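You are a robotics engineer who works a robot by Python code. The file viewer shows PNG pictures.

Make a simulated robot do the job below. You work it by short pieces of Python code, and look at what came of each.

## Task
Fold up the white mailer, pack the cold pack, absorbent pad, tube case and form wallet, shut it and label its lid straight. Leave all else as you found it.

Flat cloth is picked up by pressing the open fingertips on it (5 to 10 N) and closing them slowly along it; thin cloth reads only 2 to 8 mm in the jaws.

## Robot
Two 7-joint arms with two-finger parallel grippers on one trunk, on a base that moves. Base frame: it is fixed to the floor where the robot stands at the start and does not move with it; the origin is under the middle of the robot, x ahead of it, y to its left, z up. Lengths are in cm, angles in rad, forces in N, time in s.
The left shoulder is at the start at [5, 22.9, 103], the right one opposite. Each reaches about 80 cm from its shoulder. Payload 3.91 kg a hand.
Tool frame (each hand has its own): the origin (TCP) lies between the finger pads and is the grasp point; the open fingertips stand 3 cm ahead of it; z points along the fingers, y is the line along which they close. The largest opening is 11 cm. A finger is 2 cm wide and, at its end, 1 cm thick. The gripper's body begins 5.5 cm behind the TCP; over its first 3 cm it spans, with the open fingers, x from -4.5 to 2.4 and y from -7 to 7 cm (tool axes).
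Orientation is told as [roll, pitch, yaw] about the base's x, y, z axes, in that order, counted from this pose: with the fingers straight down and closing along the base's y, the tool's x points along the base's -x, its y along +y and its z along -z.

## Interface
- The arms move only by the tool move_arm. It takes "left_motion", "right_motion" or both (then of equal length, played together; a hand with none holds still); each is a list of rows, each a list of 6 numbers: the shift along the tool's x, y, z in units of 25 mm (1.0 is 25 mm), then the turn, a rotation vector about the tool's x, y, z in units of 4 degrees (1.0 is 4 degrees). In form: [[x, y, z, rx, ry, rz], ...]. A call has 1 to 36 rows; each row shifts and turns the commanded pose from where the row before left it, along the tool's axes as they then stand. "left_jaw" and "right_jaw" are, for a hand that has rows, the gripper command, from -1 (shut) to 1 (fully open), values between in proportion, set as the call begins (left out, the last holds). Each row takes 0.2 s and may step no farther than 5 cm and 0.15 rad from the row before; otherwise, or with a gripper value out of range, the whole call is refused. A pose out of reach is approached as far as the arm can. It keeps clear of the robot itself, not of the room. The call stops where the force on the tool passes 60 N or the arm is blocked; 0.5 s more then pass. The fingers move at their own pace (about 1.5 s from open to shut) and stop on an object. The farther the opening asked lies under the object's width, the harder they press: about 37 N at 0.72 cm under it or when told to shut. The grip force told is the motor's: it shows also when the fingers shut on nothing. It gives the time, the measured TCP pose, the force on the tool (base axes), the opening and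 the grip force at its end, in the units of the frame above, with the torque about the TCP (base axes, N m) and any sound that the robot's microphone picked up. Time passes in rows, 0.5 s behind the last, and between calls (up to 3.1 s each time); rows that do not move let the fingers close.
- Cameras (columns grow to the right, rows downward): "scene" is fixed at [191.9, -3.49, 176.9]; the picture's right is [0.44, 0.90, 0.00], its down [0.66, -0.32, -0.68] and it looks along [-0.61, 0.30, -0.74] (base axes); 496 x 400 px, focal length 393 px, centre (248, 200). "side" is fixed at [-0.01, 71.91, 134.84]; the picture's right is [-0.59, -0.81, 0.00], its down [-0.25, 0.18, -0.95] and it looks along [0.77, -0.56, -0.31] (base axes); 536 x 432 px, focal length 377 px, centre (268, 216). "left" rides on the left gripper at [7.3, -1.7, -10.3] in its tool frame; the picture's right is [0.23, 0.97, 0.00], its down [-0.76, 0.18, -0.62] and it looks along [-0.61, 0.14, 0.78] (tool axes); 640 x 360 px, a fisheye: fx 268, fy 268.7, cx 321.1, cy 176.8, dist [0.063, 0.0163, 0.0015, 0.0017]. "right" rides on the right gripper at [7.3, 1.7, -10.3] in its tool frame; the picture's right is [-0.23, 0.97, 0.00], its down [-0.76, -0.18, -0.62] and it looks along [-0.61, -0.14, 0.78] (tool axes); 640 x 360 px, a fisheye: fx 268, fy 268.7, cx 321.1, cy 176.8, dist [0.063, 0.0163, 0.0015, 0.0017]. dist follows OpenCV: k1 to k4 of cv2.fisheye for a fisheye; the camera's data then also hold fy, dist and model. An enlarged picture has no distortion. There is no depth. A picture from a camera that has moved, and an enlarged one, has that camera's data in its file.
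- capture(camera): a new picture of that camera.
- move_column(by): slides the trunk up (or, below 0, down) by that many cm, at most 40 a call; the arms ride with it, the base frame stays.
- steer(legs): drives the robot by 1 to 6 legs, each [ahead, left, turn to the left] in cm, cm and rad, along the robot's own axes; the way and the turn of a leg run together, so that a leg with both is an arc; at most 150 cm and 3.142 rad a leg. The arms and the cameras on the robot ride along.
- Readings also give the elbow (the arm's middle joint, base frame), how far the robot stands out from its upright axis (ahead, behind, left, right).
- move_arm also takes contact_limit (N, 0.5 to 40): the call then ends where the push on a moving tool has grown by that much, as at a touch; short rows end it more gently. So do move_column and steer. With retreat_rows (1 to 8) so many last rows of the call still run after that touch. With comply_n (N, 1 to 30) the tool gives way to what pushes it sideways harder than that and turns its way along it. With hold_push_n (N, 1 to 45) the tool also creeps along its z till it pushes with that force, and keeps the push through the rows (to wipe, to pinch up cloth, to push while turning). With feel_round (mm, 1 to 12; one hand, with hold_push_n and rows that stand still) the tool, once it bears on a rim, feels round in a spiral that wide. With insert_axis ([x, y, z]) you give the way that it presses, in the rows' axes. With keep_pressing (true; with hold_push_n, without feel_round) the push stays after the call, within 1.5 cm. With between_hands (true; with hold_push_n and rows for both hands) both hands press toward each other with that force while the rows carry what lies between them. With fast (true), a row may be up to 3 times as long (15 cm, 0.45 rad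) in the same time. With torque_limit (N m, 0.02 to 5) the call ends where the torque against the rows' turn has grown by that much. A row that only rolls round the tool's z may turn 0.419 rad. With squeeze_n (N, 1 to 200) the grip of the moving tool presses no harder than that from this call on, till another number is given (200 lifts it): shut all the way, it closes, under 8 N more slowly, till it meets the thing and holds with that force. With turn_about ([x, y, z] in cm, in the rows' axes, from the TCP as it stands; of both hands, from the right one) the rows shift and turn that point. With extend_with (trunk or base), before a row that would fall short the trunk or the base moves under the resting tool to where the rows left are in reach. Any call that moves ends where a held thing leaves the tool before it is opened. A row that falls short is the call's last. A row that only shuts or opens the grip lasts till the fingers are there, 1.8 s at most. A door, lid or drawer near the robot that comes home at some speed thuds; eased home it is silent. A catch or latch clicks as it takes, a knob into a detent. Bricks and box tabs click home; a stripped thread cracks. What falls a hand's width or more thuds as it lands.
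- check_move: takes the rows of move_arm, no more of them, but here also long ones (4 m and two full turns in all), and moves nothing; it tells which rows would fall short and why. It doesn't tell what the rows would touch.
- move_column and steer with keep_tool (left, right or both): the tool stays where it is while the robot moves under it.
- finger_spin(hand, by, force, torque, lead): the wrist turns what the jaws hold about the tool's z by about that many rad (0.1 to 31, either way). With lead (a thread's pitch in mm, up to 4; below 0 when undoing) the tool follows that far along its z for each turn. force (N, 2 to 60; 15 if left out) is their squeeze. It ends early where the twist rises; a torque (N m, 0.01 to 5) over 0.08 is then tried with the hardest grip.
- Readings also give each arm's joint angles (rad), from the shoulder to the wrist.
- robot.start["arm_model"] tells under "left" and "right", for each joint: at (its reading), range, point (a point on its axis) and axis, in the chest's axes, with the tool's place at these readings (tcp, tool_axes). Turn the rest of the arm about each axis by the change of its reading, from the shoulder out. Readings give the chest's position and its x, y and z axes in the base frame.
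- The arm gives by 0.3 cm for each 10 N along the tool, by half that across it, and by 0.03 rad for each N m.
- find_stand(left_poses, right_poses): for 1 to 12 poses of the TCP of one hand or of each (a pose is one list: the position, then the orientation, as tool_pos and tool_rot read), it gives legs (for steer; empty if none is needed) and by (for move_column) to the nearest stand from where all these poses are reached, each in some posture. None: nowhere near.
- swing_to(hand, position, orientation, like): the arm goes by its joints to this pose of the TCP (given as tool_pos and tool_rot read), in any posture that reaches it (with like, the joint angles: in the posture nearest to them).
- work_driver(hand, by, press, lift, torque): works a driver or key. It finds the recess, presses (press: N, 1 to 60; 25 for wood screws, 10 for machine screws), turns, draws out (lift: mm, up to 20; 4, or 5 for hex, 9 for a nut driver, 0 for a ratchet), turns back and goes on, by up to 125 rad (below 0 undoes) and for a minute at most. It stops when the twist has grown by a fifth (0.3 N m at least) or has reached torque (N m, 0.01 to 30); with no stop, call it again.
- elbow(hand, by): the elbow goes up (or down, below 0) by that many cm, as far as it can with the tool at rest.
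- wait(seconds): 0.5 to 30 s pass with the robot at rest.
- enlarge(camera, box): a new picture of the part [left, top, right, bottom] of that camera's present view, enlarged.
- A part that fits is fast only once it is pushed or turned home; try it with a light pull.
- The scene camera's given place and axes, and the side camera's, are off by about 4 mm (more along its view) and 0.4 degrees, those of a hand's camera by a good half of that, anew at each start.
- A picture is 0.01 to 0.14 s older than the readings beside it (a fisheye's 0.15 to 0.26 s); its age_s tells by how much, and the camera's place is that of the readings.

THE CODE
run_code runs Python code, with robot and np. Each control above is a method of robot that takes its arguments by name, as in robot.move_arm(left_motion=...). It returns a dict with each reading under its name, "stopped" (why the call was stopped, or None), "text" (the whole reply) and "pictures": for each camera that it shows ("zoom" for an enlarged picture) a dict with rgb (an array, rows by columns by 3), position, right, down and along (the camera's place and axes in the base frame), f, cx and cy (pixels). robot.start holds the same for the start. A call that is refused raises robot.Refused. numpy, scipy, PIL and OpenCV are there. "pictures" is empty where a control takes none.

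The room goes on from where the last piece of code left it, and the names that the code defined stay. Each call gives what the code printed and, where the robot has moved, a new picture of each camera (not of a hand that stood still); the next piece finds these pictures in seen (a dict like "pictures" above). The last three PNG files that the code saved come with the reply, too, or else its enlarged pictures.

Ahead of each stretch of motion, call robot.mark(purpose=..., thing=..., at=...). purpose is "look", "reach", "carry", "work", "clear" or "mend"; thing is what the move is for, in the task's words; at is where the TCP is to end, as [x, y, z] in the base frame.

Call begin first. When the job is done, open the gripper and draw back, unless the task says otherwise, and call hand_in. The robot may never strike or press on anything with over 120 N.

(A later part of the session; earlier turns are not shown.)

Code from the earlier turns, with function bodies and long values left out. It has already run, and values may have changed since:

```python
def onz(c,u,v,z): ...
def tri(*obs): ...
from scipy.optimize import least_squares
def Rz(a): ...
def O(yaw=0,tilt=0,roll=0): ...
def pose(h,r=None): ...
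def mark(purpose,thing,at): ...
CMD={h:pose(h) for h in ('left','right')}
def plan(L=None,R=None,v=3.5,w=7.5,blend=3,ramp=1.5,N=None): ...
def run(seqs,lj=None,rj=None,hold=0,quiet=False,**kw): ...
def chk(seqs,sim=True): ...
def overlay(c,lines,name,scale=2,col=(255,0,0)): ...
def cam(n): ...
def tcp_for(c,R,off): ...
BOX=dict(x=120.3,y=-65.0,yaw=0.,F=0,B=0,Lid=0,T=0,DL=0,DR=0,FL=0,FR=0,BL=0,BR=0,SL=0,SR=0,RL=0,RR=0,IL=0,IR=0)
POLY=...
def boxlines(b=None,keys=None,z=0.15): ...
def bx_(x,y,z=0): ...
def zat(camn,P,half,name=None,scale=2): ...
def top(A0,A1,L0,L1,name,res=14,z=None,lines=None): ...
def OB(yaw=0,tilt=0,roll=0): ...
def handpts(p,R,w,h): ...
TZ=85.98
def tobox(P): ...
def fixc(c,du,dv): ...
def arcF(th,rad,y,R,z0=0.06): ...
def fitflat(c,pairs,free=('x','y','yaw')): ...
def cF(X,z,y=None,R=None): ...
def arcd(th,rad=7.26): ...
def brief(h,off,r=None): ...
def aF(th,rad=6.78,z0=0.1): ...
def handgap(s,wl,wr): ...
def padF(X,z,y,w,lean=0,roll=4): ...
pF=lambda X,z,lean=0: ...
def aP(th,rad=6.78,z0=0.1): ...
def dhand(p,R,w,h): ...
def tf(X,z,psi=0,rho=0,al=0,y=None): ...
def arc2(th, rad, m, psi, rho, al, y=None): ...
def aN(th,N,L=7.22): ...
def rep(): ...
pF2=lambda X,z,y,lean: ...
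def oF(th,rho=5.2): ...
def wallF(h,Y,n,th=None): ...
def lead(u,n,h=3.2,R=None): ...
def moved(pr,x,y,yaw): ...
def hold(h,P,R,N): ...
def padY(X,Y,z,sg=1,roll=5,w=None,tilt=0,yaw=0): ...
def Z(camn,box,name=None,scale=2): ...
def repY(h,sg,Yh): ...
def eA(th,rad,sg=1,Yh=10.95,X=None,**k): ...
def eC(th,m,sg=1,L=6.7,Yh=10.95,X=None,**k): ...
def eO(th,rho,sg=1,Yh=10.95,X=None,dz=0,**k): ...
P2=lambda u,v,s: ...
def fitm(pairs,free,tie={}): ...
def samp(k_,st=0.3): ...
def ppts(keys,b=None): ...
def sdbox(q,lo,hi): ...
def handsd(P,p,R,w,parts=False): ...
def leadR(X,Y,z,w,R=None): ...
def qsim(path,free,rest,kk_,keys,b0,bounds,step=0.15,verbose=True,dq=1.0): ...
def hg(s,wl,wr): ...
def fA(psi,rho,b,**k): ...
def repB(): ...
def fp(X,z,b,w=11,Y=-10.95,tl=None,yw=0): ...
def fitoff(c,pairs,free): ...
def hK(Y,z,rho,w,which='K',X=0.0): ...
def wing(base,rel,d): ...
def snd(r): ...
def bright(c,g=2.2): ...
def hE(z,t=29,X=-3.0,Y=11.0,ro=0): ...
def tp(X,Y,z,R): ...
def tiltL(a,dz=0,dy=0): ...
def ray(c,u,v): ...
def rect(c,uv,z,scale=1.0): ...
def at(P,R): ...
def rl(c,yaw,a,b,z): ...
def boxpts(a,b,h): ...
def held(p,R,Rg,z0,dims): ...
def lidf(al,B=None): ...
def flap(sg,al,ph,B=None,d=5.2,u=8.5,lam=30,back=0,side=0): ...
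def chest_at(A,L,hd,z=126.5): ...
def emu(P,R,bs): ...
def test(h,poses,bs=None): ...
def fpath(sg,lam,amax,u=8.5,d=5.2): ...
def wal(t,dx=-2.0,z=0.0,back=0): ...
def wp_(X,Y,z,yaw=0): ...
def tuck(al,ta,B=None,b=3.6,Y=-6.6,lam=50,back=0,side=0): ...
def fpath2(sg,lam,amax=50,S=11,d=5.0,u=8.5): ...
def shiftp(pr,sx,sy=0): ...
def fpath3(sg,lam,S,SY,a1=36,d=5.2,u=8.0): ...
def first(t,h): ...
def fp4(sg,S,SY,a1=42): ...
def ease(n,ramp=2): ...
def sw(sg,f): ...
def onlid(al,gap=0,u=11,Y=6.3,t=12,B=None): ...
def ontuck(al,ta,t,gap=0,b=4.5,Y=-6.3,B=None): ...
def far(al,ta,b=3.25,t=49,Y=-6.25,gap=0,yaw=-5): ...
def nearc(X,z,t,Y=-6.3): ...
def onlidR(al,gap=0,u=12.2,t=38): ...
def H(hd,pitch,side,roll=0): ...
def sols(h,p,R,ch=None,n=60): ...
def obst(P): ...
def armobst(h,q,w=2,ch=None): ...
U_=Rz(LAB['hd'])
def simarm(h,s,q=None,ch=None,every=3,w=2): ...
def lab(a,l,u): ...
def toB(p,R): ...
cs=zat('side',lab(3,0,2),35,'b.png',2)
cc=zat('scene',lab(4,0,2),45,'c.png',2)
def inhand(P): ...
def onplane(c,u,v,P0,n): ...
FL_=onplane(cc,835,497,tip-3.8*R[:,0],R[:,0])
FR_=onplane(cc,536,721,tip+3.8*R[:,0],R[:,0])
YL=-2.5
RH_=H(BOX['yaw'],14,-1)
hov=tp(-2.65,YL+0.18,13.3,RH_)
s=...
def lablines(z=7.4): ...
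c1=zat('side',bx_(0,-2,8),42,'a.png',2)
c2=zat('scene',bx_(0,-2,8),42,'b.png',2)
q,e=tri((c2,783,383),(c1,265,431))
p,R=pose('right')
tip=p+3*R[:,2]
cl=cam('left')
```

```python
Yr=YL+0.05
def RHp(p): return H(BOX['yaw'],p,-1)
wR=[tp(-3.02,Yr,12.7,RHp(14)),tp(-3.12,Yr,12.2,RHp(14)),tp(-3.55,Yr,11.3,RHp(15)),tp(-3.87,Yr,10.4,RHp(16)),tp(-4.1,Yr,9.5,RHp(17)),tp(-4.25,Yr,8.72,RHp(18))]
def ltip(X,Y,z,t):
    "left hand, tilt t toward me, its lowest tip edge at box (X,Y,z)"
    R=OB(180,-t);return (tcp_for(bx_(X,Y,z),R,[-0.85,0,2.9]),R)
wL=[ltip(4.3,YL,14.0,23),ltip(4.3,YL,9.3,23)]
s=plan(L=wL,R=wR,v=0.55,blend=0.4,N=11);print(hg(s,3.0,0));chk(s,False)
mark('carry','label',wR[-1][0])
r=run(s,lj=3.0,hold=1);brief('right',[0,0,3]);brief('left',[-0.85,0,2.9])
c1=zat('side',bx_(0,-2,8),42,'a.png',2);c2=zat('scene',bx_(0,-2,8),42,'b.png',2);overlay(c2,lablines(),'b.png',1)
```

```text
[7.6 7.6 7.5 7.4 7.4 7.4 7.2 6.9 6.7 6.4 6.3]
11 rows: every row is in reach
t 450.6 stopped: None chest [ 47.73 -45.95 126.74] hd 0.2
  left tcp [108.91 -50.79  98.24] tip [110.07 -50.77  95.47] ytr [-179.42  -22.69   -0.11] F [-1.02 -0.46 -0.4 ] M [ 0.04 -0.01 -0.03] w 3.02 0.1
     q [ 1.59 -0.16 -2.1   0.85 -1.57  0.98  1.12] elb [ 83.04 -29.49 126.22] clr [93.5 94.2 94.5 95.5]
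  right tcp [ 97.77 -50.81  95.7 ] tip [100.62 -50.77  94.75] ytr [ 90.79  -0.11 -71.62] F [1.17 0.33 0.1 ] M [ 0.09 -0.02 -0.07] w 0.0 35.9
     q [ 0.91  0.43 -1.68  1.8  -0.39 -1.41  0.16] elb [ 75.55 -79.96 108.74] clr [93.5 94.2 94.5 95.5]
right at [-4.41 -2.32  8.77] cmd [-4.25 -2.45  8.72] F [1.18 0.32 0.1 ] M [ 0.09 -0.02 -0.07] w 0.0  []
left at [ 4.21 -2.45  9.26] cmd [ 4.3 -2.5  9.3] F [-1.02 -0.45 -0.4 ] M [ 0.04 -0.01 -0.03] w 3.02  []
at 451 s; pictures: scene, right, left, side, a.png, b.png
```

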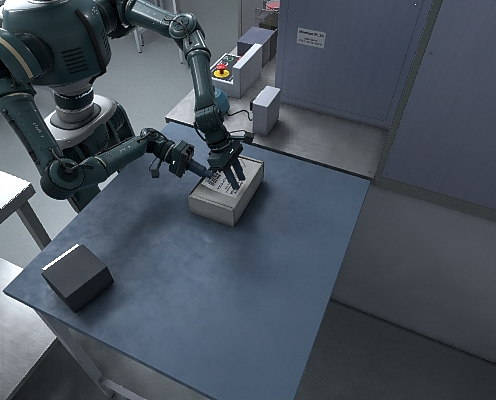

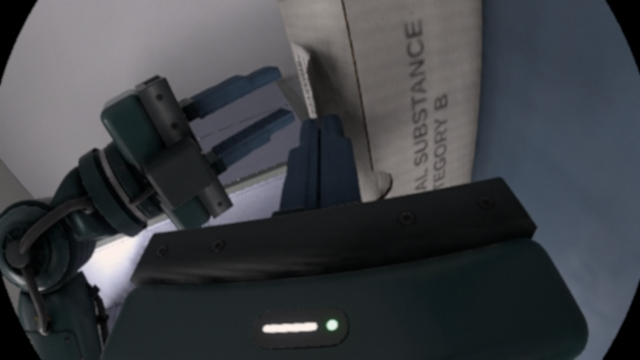

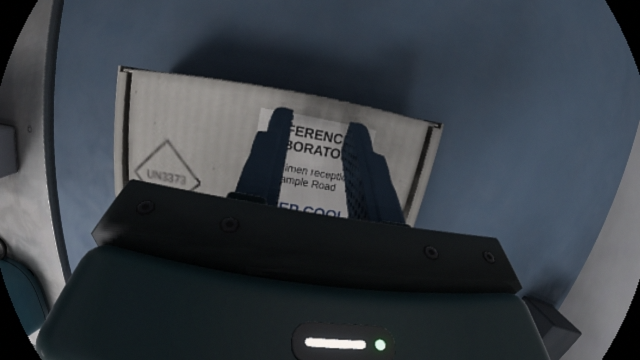

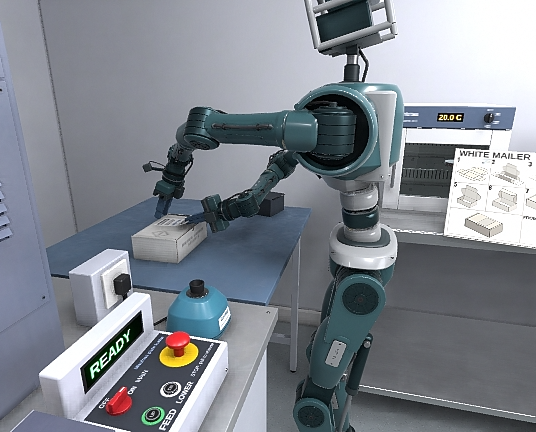

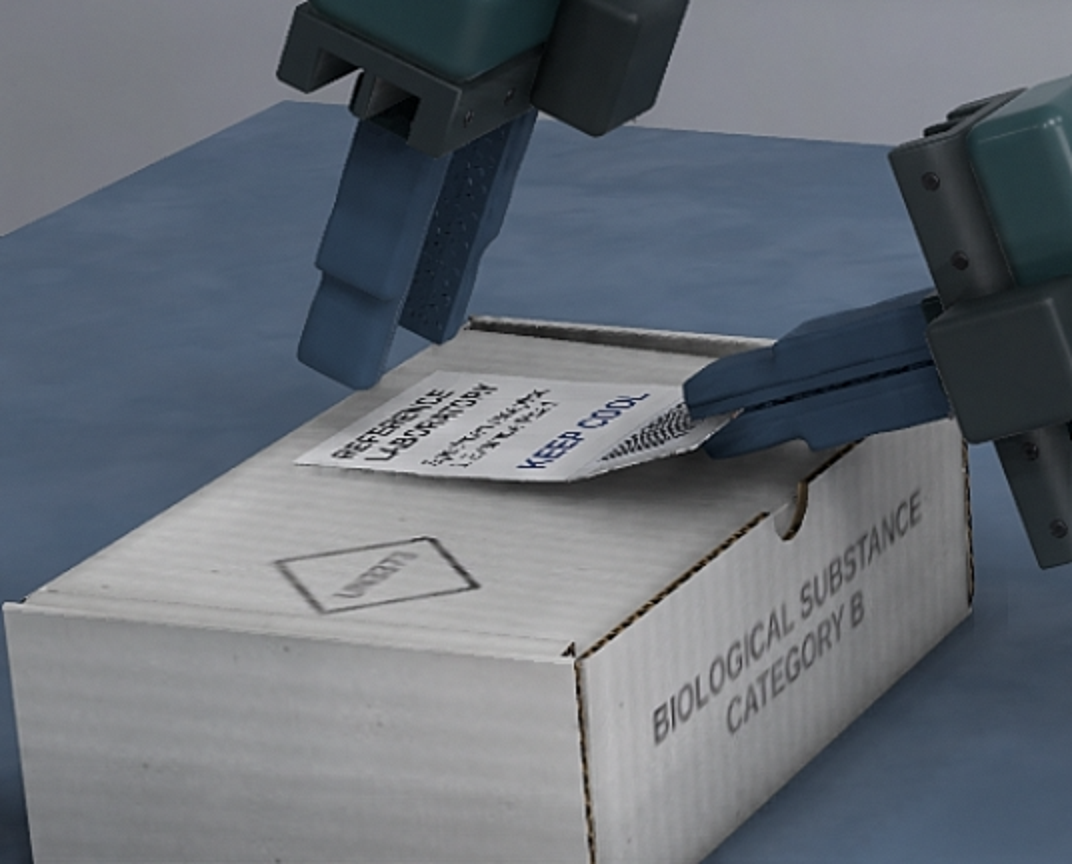

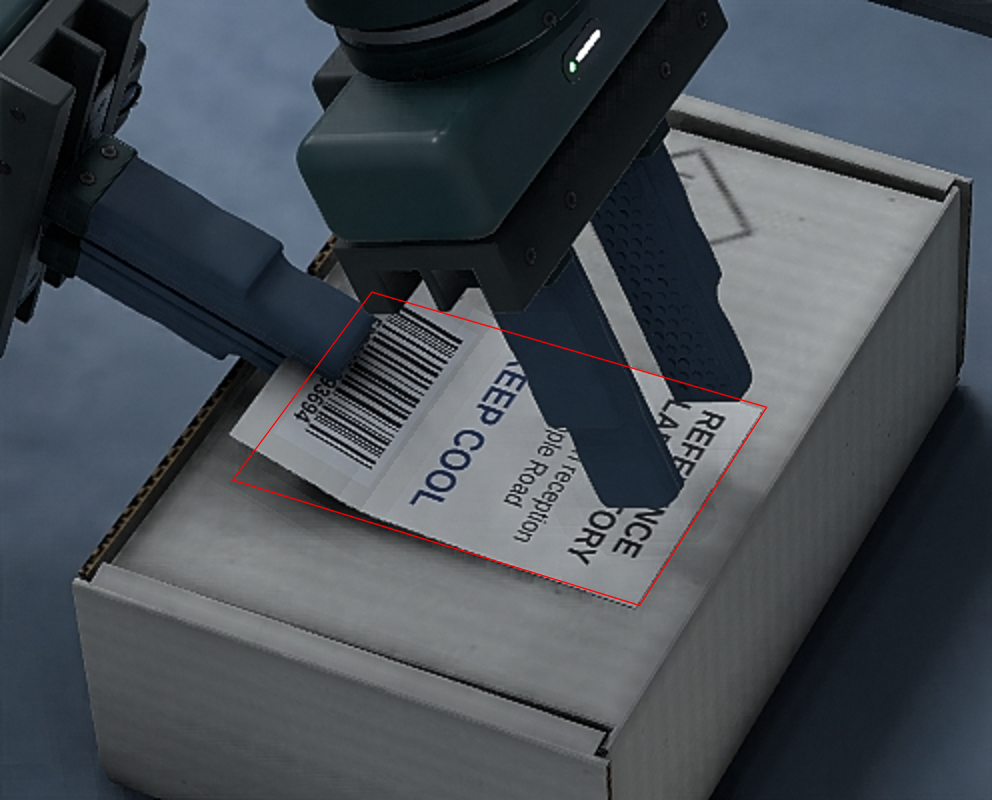

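```python
tgt=ltip(4.3,YL,6.7,23)
s={'left':plan(L=[ltip(4.3,YL,7.9,23)+(0.5,),tgt+(0.2,)],blend=0,ramp=0)['left']}
mark('work','label',ltip(4.3,YL,7.4,23)[0])
r=run(s,contact_limit=7,quiet=True);brief('left',[-0.85,0,2.9]);brief('right',[0,0,3])
c1=zat('side',bx_(0,-2,8),42,'a.png',2);c2=zat('scene',bx_(0,-2,8),42,'b.png',2);overlay(c2,lablines(),'b.png',1)
```

```text
left at [ 4.11 -2.4   7.66] cmd [ 4.11 -2.4   7.66] F [0.04 0.36 0.4 ] M [ 0.03  0.03 -0.01] w 3.02 stopped in row 8 (left hand): the force on the tool changed by as much as was asked; the commanded pose now lies on the row's line, as far along as the tool got []
right at [-4.43 -2.31  8.8 ] cmd [-4.25 -2.45  8.72] F [ 0.27  0.17 -0.6 ] M [-0.    0.01  0.02] w 0.0 stopped in row 8 (left hand): the force on the tool changed by as much as was asked; the commanded pose now lies on the row's line, as far along as the tool got []
at 453 s; pictures: scene, left, side, a.png, b.png
```

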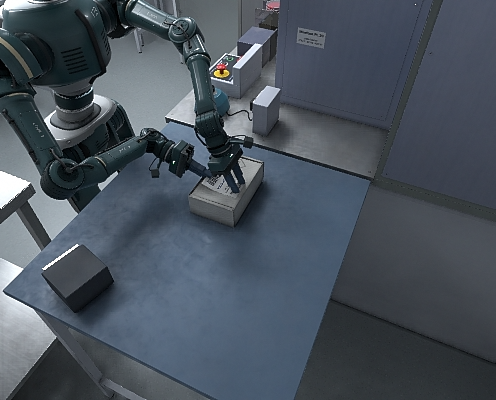

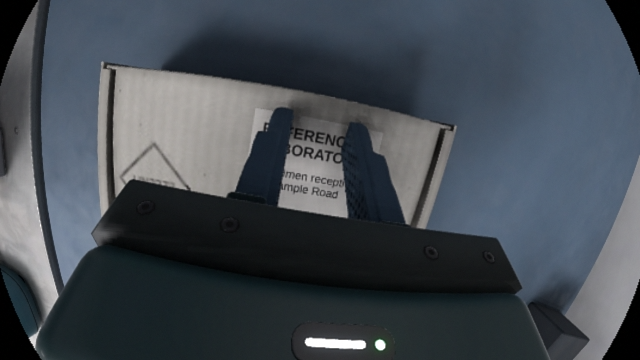

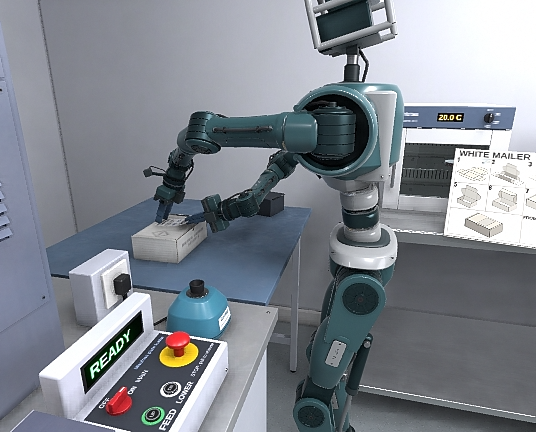

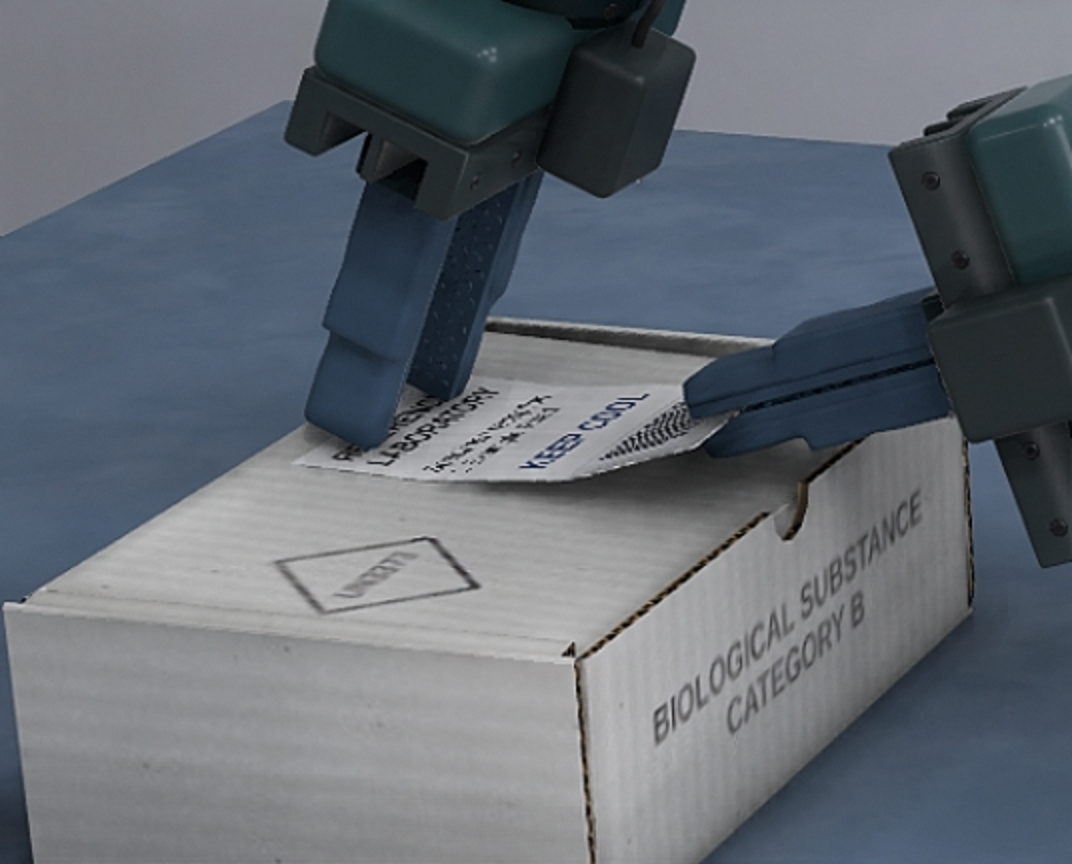

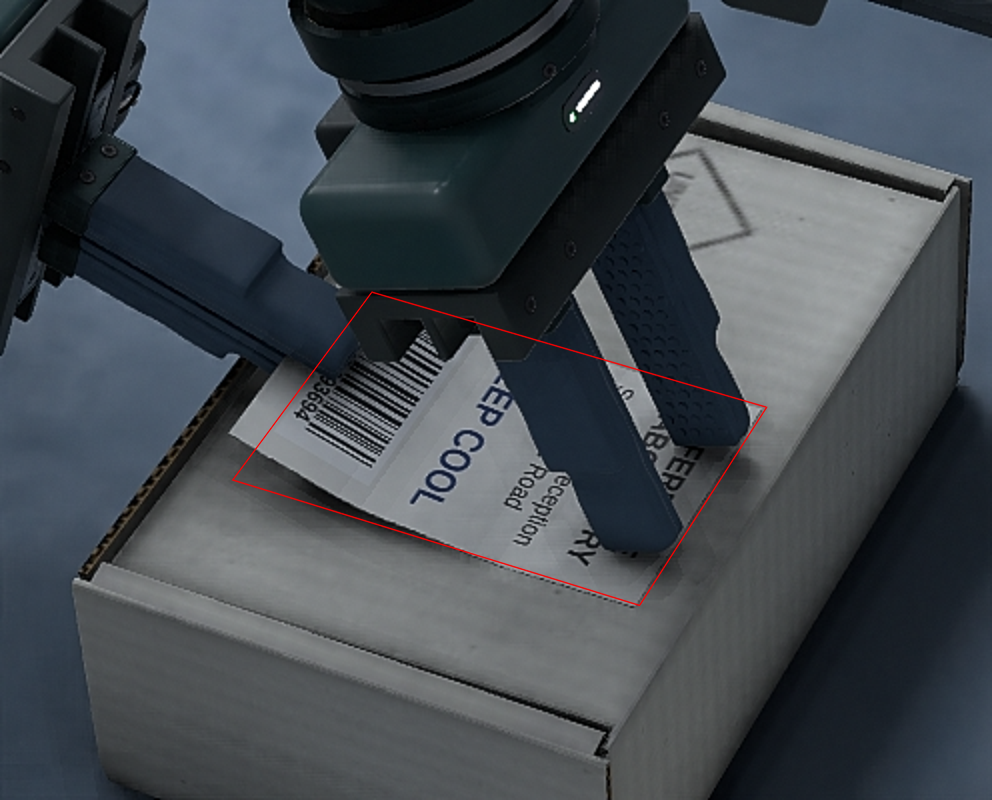

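```python
for k in POLY:
    if k in ('Lid','T','DL','DR','B','F'): print(k,POLY[k])
for k in ('T','DL'):
    print(k,np.array([tobox(p) for p in boxlines(BOX,[k])[0]]).round(2).tolist())
import linecache
ks=sorted([k for k in linecache.cache if k.startswith('code')],key=lambda k:int(k[4:]))
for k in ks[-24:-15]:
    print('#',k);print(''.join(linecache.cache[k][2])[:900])
```

```text
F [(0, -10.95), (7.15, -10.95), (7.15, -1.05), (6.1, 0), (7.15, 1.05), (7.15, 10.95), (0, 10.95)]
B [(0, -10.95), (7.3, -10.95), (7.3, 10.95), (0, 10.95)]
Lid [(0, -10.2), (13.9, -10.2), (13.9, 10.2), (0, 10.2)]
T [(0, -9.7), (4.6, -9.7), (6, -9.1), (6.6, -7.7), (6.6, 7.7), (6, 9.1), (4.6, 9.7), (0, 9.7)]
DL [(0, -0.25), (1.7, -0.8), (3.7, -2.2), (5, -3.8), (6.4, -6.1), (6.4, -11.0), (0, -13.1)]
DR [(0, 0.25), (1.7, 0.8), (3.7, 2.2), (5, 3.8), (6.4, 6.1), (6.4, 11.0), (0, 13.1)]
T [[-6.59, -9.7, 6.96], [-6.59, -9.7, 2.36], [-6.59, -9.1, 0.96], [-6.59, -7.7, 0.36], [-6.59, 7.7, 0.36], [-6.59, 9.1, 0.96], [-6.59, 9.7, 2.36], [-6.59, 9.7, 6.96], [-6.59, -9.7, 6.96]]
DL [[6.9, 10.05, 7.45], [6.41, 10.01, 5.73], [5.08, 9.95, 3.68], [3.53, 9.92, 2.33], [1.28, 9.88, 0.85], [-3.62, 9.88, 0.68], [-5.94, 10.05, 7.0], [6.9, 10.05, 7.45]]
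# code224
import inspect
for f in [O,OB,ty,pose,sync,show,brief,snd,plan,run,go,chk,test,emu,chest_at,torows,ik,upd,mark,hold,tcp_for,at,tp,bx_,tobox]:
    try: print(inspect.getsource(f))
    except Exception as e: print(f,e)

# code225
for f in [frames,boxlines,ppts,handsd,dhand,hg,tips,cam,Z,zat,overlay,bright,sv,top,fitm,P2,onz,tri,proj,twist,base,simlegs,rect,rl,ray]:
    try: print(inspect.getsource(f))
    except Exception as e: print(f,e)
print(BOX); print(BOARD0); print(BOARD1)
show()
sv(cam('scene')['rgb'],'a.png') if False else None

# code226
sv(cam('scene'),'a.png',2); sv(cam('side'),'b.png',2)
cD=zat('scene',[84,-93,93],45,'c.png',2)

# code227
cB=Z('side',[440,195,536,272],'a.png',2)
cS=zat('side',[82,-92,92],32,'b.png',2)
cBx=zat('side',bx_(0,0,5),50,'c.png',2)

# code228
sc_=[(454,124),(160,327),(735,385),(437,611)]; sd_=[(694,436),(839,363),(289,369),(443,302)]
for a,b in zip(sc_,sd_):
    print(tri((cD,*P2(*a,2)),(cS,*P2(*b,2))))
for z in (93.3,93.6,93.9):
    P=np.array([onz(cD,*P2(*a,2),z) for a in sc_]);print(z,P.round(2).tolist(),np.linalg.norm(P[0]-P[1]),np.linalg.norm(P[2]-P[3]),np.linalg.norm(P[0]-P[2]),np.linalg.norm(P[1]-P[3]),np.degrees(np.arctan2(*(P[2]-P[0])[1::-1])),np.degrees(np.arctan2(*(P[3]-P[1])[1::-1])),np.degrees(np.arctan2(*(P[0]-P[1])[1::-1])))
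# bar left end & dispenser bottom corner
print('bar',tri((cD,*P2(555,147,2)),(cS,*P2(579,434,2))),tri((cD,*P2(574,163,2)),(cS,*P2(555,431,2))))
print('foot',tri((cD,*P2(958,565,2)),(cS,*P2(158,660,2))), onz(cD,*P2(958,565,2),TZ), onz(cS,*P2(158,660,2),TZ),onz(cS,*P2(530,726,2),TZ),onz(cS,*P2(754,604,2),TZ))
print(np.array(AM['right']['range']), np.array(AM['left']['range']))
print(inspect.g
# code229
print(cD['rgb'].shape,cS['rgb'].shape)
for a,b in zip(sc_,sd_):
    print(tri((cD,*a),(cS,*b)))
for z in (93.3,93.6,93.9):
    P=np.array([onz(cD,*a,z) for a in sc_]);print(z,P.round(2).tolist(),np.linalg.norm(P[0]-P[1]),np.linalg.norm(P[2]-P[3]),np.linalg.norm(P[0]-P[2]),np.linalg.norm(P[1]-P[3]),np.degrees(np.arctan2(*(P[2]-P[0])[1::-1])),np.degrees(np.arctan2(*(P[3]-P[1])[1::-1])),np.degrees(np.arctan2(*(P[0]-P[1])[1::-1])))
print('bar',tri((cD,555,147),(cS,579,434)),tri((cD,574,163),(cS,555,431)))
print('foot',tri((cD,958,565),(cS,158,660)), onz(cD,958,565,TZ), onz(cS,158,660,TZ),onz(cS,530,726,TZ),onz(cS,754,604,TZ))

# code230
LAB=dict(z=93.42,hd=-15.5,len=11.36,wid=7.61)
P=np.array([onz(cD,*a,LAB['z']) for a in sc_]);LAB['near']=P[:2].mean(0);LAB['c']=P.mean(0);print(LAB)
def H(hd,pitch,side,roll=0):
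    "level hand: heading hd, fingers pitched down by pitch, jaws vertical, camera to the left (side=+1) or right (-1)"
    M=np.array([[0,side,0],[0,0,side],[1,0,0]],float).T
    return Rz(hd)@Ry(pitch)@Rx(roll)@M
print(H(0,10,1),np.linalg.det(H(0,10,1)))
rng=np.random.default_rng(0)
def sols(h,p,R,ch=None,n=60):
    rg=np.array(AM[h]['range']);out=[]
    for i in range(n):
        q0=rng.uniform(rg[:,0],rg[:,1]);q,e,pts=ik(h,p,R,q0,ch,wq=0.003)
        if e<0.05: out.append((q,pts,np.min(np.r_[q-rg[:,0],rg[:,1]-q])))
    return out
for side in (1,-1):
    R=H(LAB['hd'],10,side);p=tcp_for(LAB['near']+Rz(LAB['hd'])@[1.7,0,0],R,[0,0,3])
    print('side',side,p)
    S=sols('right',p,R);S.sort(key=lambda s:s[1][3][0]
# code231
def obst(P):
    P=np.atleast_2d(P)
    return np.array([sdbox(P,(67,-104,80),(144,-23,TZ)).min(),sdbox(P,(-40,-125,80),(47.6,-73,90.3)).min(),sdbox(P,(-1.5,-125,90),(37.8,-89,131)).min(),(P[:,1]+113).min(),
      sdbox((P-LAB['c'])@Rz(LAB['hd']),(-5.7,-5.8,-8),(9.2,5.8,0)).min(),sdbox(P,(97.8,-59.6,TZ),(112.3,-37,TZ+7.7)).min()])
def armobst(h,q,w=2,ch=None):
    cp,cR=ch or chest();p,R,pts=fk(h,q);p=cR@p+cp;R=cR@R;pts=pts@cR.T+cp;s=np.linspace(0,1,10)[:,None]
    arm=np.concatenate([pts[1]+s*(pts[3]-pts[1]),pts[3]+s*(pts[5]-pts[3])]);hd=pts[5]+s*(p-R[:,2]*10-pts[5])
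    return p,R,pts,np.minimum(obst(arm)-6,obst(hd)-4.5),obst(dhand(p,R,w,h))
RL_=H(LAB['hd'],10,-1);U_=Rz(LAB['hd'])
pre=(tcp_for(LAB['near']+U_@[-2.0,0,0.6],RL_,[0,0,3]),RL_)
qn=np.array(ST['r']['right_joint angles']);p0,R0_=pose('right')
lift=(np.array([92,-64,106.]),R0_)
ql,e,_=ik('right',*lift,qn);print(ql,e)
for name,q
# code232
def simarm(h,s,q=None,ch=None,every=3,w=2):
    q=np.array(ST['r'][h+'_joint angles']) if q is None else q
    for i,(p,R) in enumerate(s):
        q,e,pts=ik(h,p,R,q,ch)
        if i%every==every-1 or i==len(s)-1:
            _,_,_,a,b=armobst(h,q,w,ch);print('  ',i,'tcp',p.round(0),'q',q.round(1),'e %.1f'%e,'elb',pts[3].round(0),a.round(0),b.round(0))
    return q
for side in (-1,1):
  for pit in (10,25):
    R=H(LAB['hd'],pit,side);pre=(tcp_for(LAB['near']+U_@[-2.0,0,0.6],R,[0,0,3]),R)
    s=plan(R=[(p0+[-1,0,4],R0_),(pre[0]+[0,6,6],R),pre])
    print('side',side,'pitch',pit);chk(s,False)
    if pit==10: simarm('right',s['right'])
at 453 s; pictures: none, as the robot has not moved
```

```python
Lh=ltip(4.2,YL+0.05,7.15,23);R18=RHp(18)
a=tp(-4.25,Yr,9.02,R18)
sR=[tp(-4.25,Yr,8.75,R18),tp(-4.25,Yr,8.85,R18),a]
s2=dict(CMD);CMD['right']=a
wR=[tp(-6.9,Yr,9.9,R18)+(0.9,),tp(-7.0,-7.5,10.3,R18)+(2.2,),tp(-4.9,-10.7,10.2,R18)+(1.8,),tp(-4.7,-10.75,9.1,R18)+(0.6,),tp(-4.7,-10.75,8.3,R18)+(0.35,)]
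sR+=plan(R=wR,blend=1.0,ramp=1)['right'];CMD.update(s2)
sL=[ltip(4.15,YL+0.08,7.4,23)]+[Lh]*(len(sR)-1)
s={'left':sL,'right':sR};print(hg(s,3,0.9));chk(s,False)
mark('clear','label',sR[-1][0])
r=run(s,rj=0.9,hold=1,quiet=True);brief('left',[-0.85,0,2.9]);brief('right',[0,1.4,2.9])
c1=zat('side',bx_(0,-2,8),42,'a.png',2);c2=zat('scene',bx_(0,-2,8),42,'b.png',2);overlay(c2,lablines(),'b.png',1)
```

```text
[4.  3.7 3.6 3.6 3.8 4.2 4.6 4.5 5.  5.3 5.1 5.3 5.6 5.8 6.  6.1]
16 rows: every row is in reach
left at [ 4.17 -2.41  7.65] cmd [ 4.2  -2.45  7.15] F [-0.2  -0.09  8.4 ] M [ 0.02 -0.04  0.  ] w 2.97  []
right at [ -5.25 -10.62   7.56] cmd [ -5.23 -10.75   7.  ] F [-2.05 -0.11 10.9 ] M [ 0.04 -0.24 -0.02] w 0.84  []
at 456 s; pictures: scene, right, side, a.png, b.png
```

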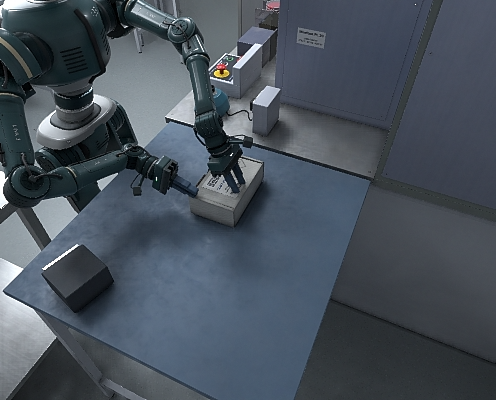

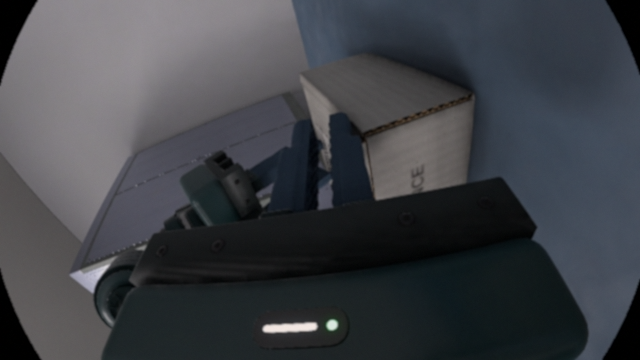

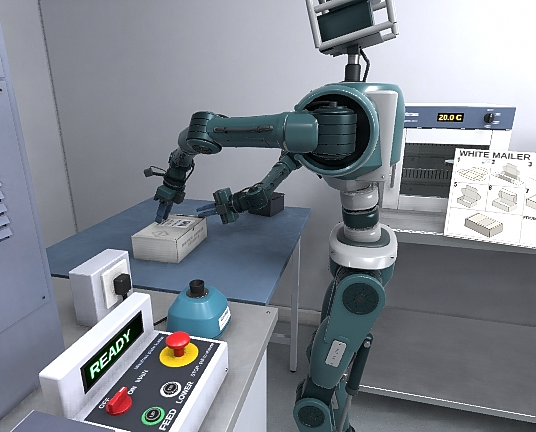

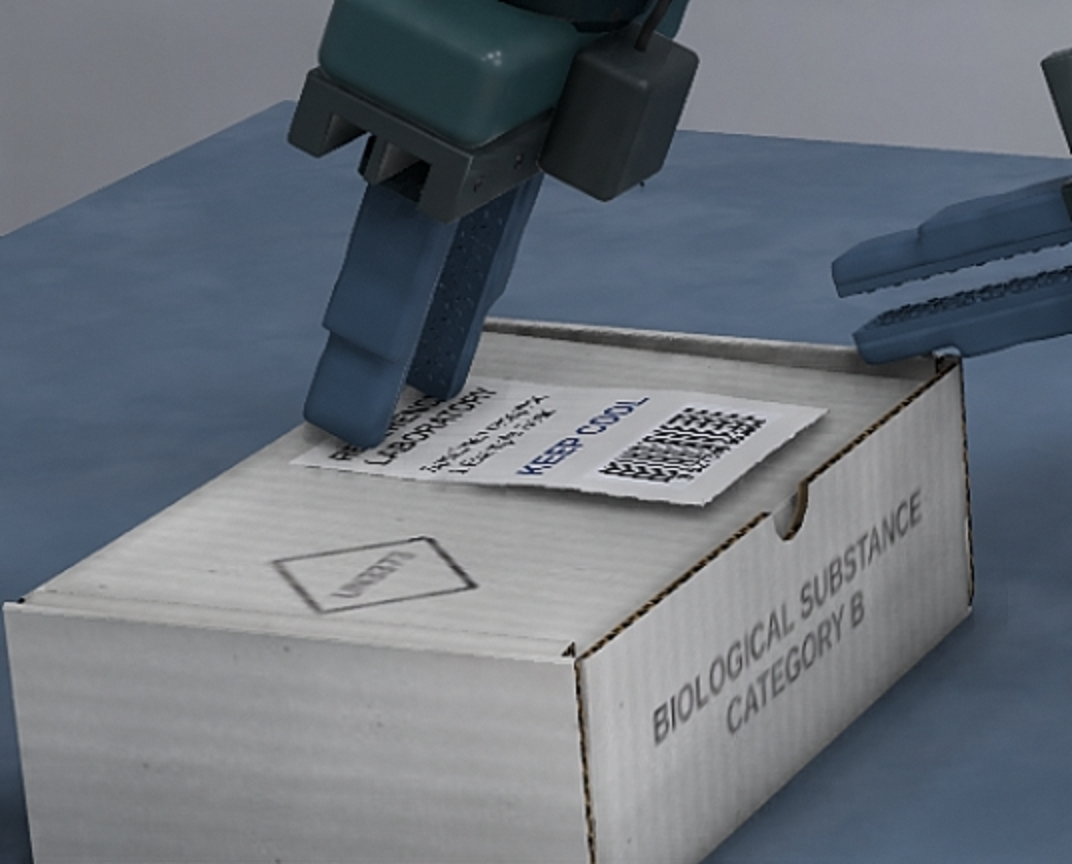

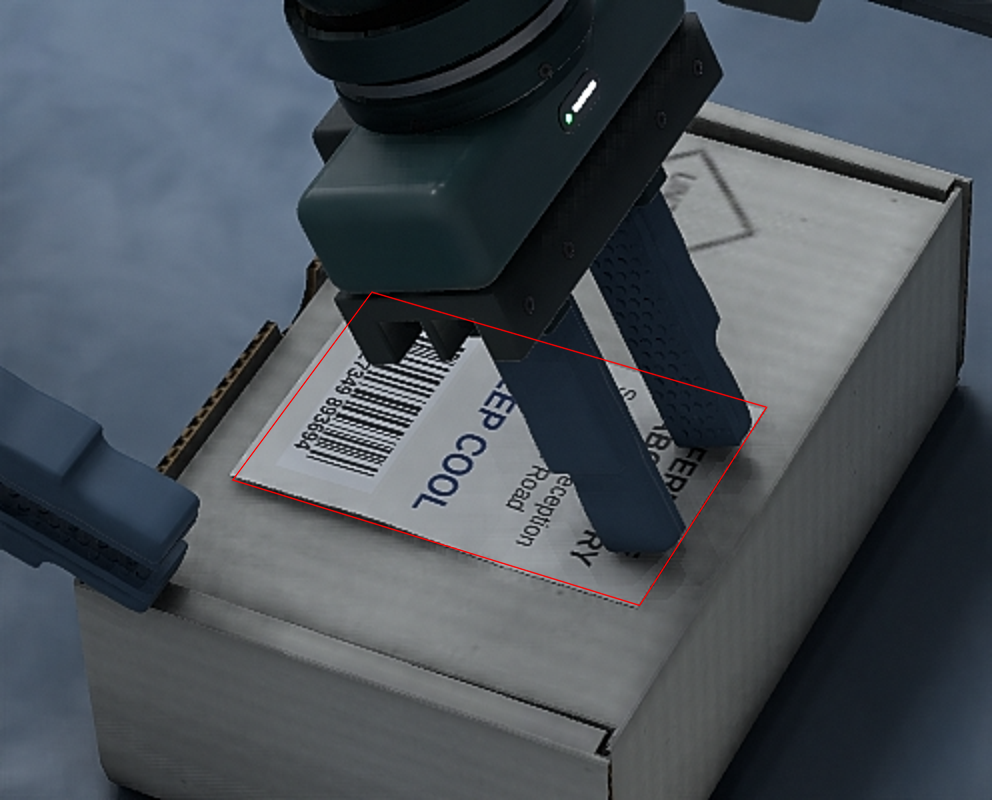

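```python
def lz(X): return 7.65-0.037*(4.2-X)
def wp(X,over=0.52): return ltip(X,YL,lz(X)-over,np.interp(X,[-5,4.3],[9,23]))
w1=[wp(X) for X in (3,1,-1,-3,-5.0)]
s=plan(L=w1,v=0.7,blend=0.3,ramp=1);print(hg(s,4.4,0.9));chk(s,False)
mark('work','label',w1[-1][0])
r=run(s,lj=4.4,hold=1,quiet=True);brief('left',[-0.85,0,2.9]);brief('right',[0,1.4,2.9])
c1=zat('side',bx_(0,-2,8),42,'a.png',2);c2=zat('scene',bx_(0,-2,8),42,'b.png',2);overlay(c2,lablines(),'b.png',1)
```

```text
[5.6 5.3 5.  4.8 4.7 4.5 4.3 4.  3.7 3.6 3.5 3.4 3.2 2.9]
14 rows: every row is in reach
left at [-4.69 -2.41  7.55] cmd [-5.   -2.5   6.79] F [ 4.78  0.57 10.  ] M [ 0.2  -0.06 -0.12] w 4.4  []
right at [ -5.51 -10.75   7.62] cmd [ -5.23 -10.75   7.  ] F [-4.43 -1.25 11.9 ] M [-0.03 -0.24  0.01] w 0.84  []
at 459 s; pictures: scene, left, side, a.png, b.png
```

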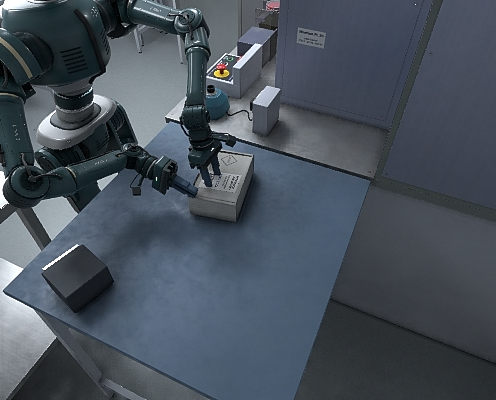

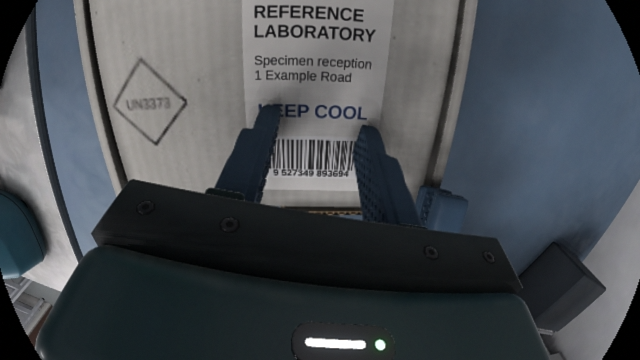

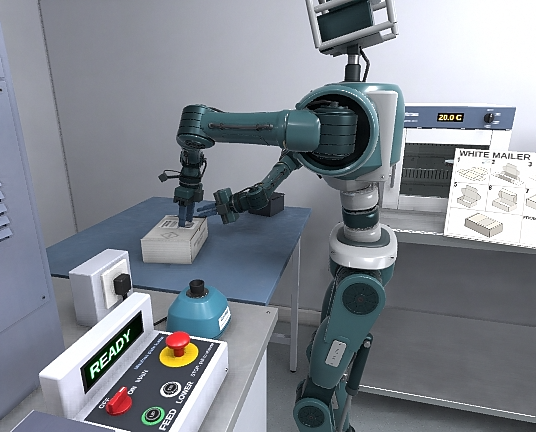

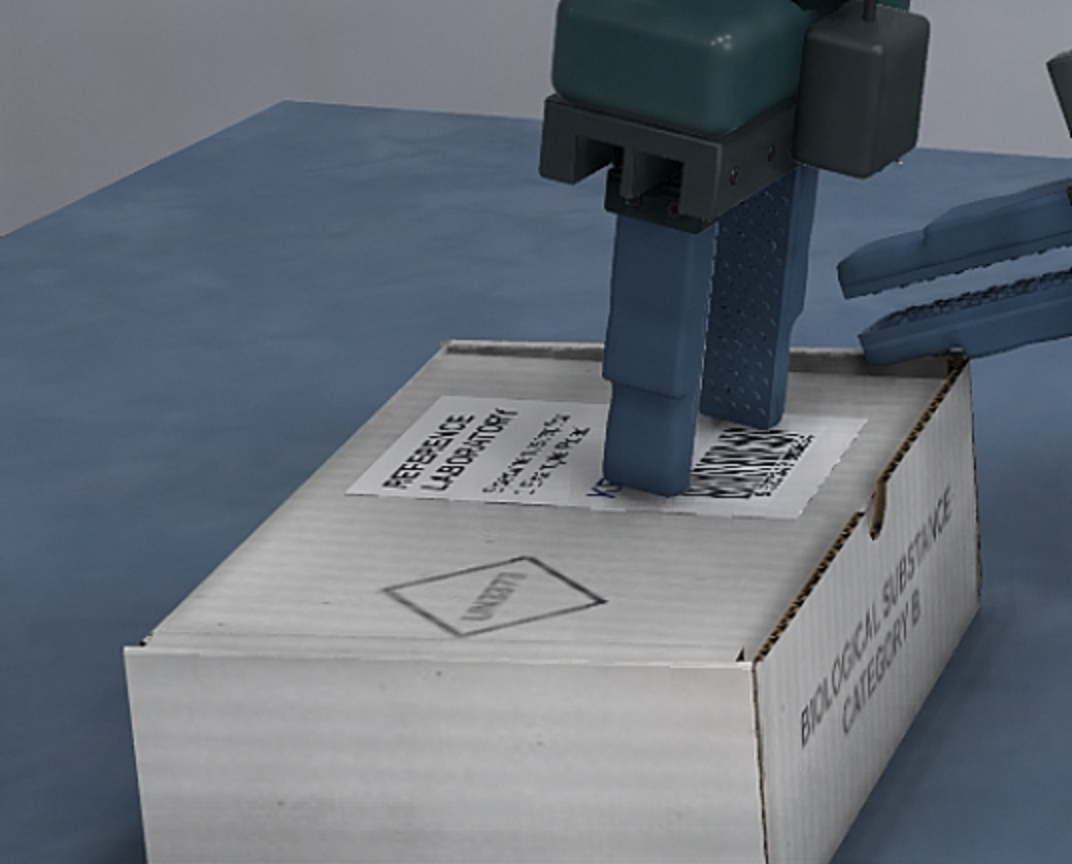

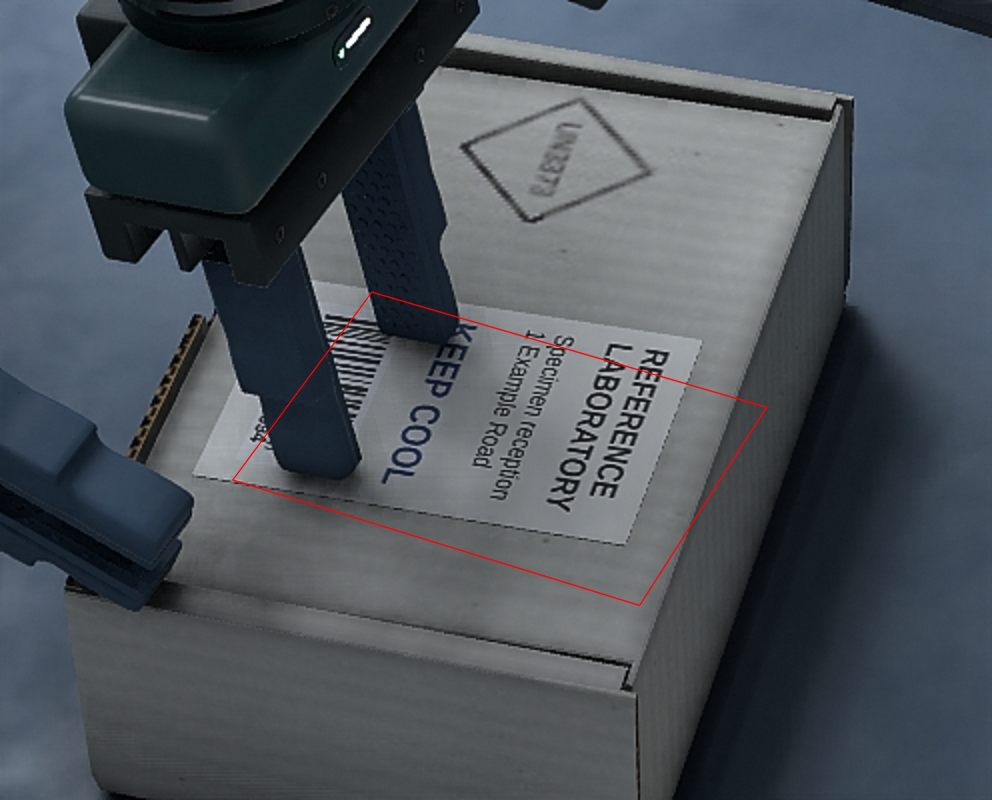

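```python
def refit(c,obs):
    loc={'FL':(-7.29,11.35),'BL':(7.23,11.3),'BR':(7.23,-11.3),'FR':(-7.29,-11.35)}
    def f(v): return np.concatenate([(v[:2]+(Rz(v[2])@[*loc[k],0])[:2])-onz(c,*uv,TZ+7.6)[:2] for k,uv in obs.items()])
    s=least_squares(f,[BOX['x'],BOX['y'],BOX['yaw']]);BOX.update(x=float(s.x[0]),y=float(s.x[1]),yaw=float(s.x[2]));print(s.x,s.fun.round(2))
refit(c2,dict(BL=(853,98),BR=(635,692),FR=(65,587)))
for u,v in ((701,339),(627,545),(192,476)):
    P=onz(c2,u,v,TZ+7.3);X=tobox(P)[0];print(tobox(onz(c2,u,v,TZ+7.3+0.036*X)))
print([bx_(x,y).round(1) for x,y in ((-7.3,11.4),(-7.3,-11.4))]);brief('left',[-0.85,0,2.9]);brief('right',[0,1.4,2.9])
```

```text
[102.8  -47.65  10.73] [-0.    0.07 -0.   -0.05  0.   -0.01]
[5.6  1.13 7.5 ]
[ 5.72 -6.47  7.5 ]
[-5.73 -6.47  7.1 ]
[array([ 93.5, -37.8,  86. ]), array([ 97.8, -60.2,  86. ])]
left at [-3.02 -2.7   7.55] cmd [-3.34 -2.74  6.79] F [ 4.8  -0.26 10.  ] M [ 0.18 -0.09 -0.12] w 4.4  []
right at [ -5.26 -10.77   7.62] cmd [ -4.99 -10.82   7.  ] F [-4.58 -0.46 11.9 ] M [-0.07 -0.23  0.01] w 0.84  []
at 459 s; pictures: none, as the robot has not moved
```

```python
YL=-2.65
piv=bx_(-5.26,-10.77,0);b0=dict(BOX)
def setyaw(y):
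    BOX['yaw']=y;c=piv-Rz(y)@[-5.26,-10.77,0];BOX['x'],BOX['y']=float(c[0]),float(c[1])
def lt2(X,z,t,yawb,yawh):
    setyaw(yawb);R=O(180+yawh,-t);o=(tcp_for(bx_(X,YL,z),R,[-0.85,0,2.9]),R);BOX.update(b0);return o
y0=b0['yaw']
w=[lt2(-3.1,7.95,9,y0,2)+(0.6,),lt2(-5.0,7.85,8,y0,4)+(0.6,),lt2(-5.1,6.85,8,y0,5)+(0.45,)]
for X in (-3,-1,1,3,4.9):
    w.append(lt2(X,lz(X)-0.42,np.interp(X,[-5,4.9],[8,22]),np.interp(X,[-5,4.9],[y0,2.5]),np.interp(X,[-5,4.9],[5,2.5]))+(0.75,))
s=plan(L=w,blend=0.3,ramp=1);print(hg(s,1.0,0.9));chk(s,False)
mark('work','label',w[-1][0])
r=run(s,lj=1.0,hold=1,quiet=True)
c1=zat('side',bx_(0,-2,8),42,'a.png',2);c2=zat('scene',bx_(0,-2,8),42,'b.png',2)
brief('left',[-0.85,0,2.9]);brief('right',[0,1.4,2.9])
```

```text
[3.3 3.5 3.3 2.9 2.4 2.2 2.1 2.5 3.1 3.4 3.6 3.8 4.  4.3 4.6 4.9 5.  5.2 5.5 5.8 6.2 6.4]
22 rows: every row is in reach
left at [ 5.85 -4.17  7.67] cmd [ 5.96 -4.19  7.26] F [-5.65  0.34  8.3 ] M [-0.09  0.14 -0.04] w 1.0  []
right at [ -4.96 -10.85   7.74] cmd [ -4.99 -10.82   7.  ] F [ 3.53 -0.16  9.7 ] M [-0.   -0.38  0.02] w 0.84  []
at 464 s; pictures: scene, left, side, a.png, b.png
```

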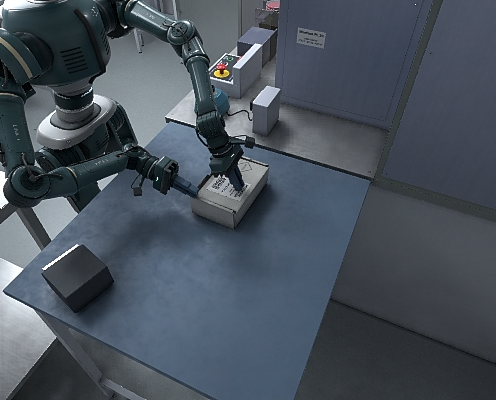

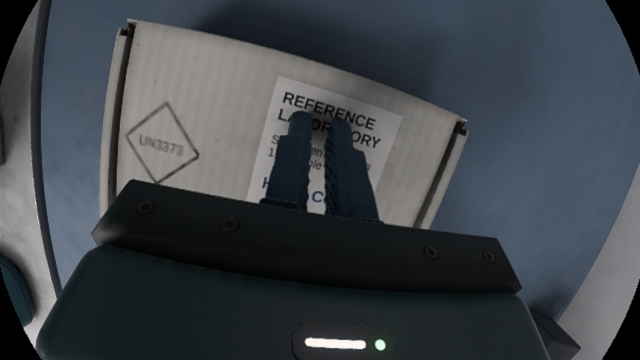

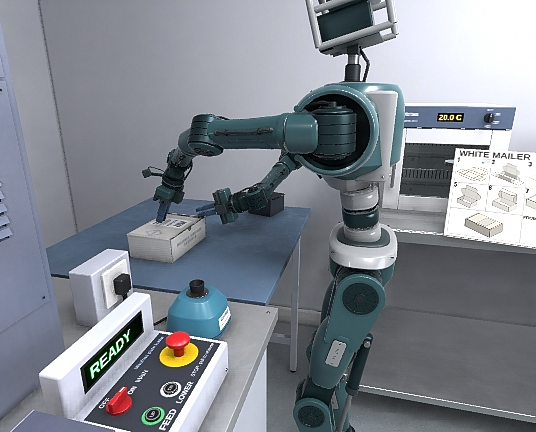

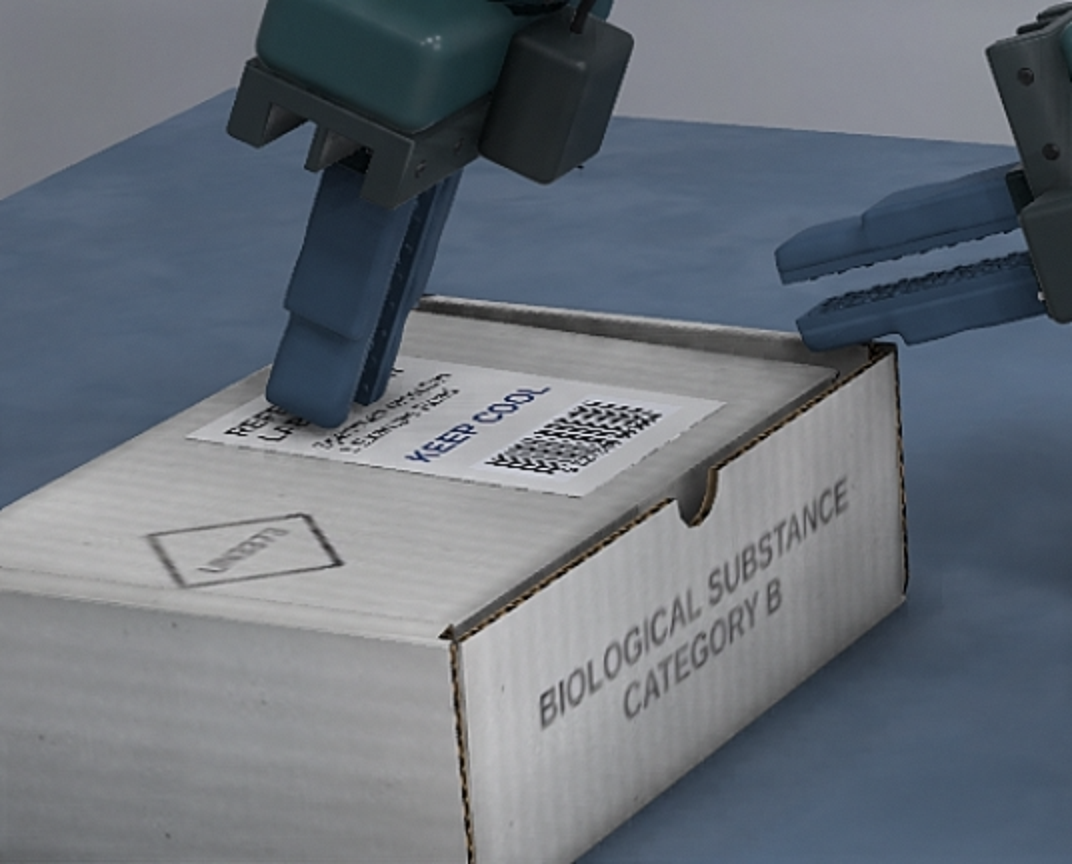

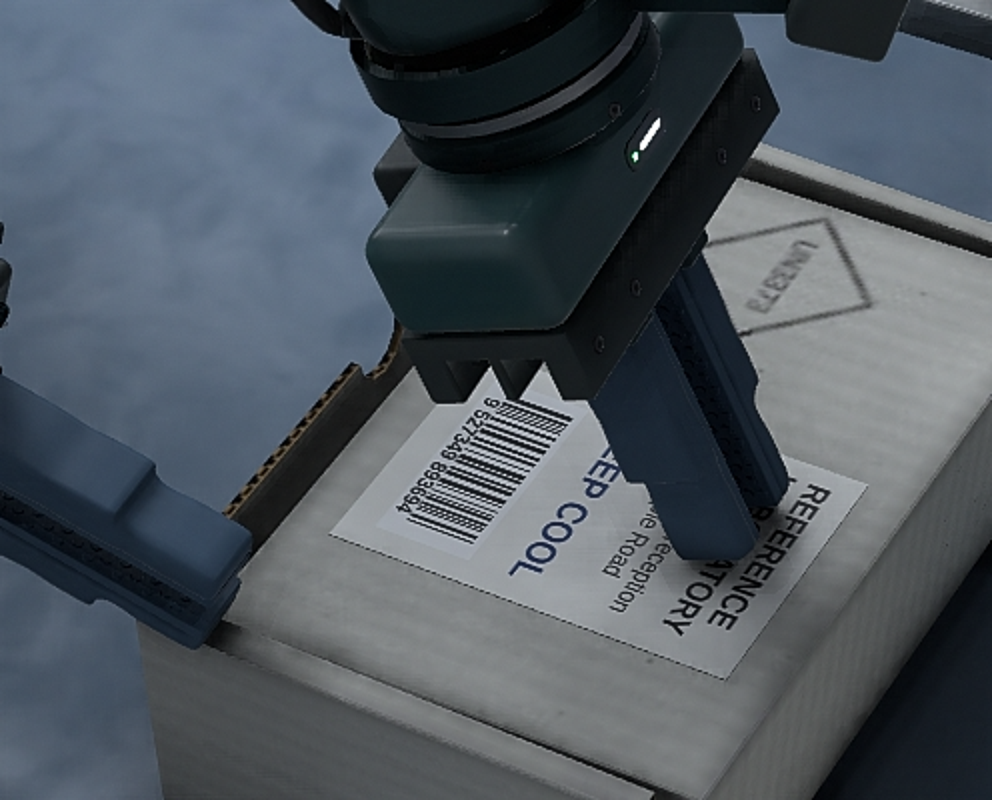

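```python
c1=zat('side',[106,-49,91],50,'a.png',2);c2=zat('scene',[107,-49,91],50,'b.png',2)
```

```text
at 464 s; pictures: a.png, b.png
```

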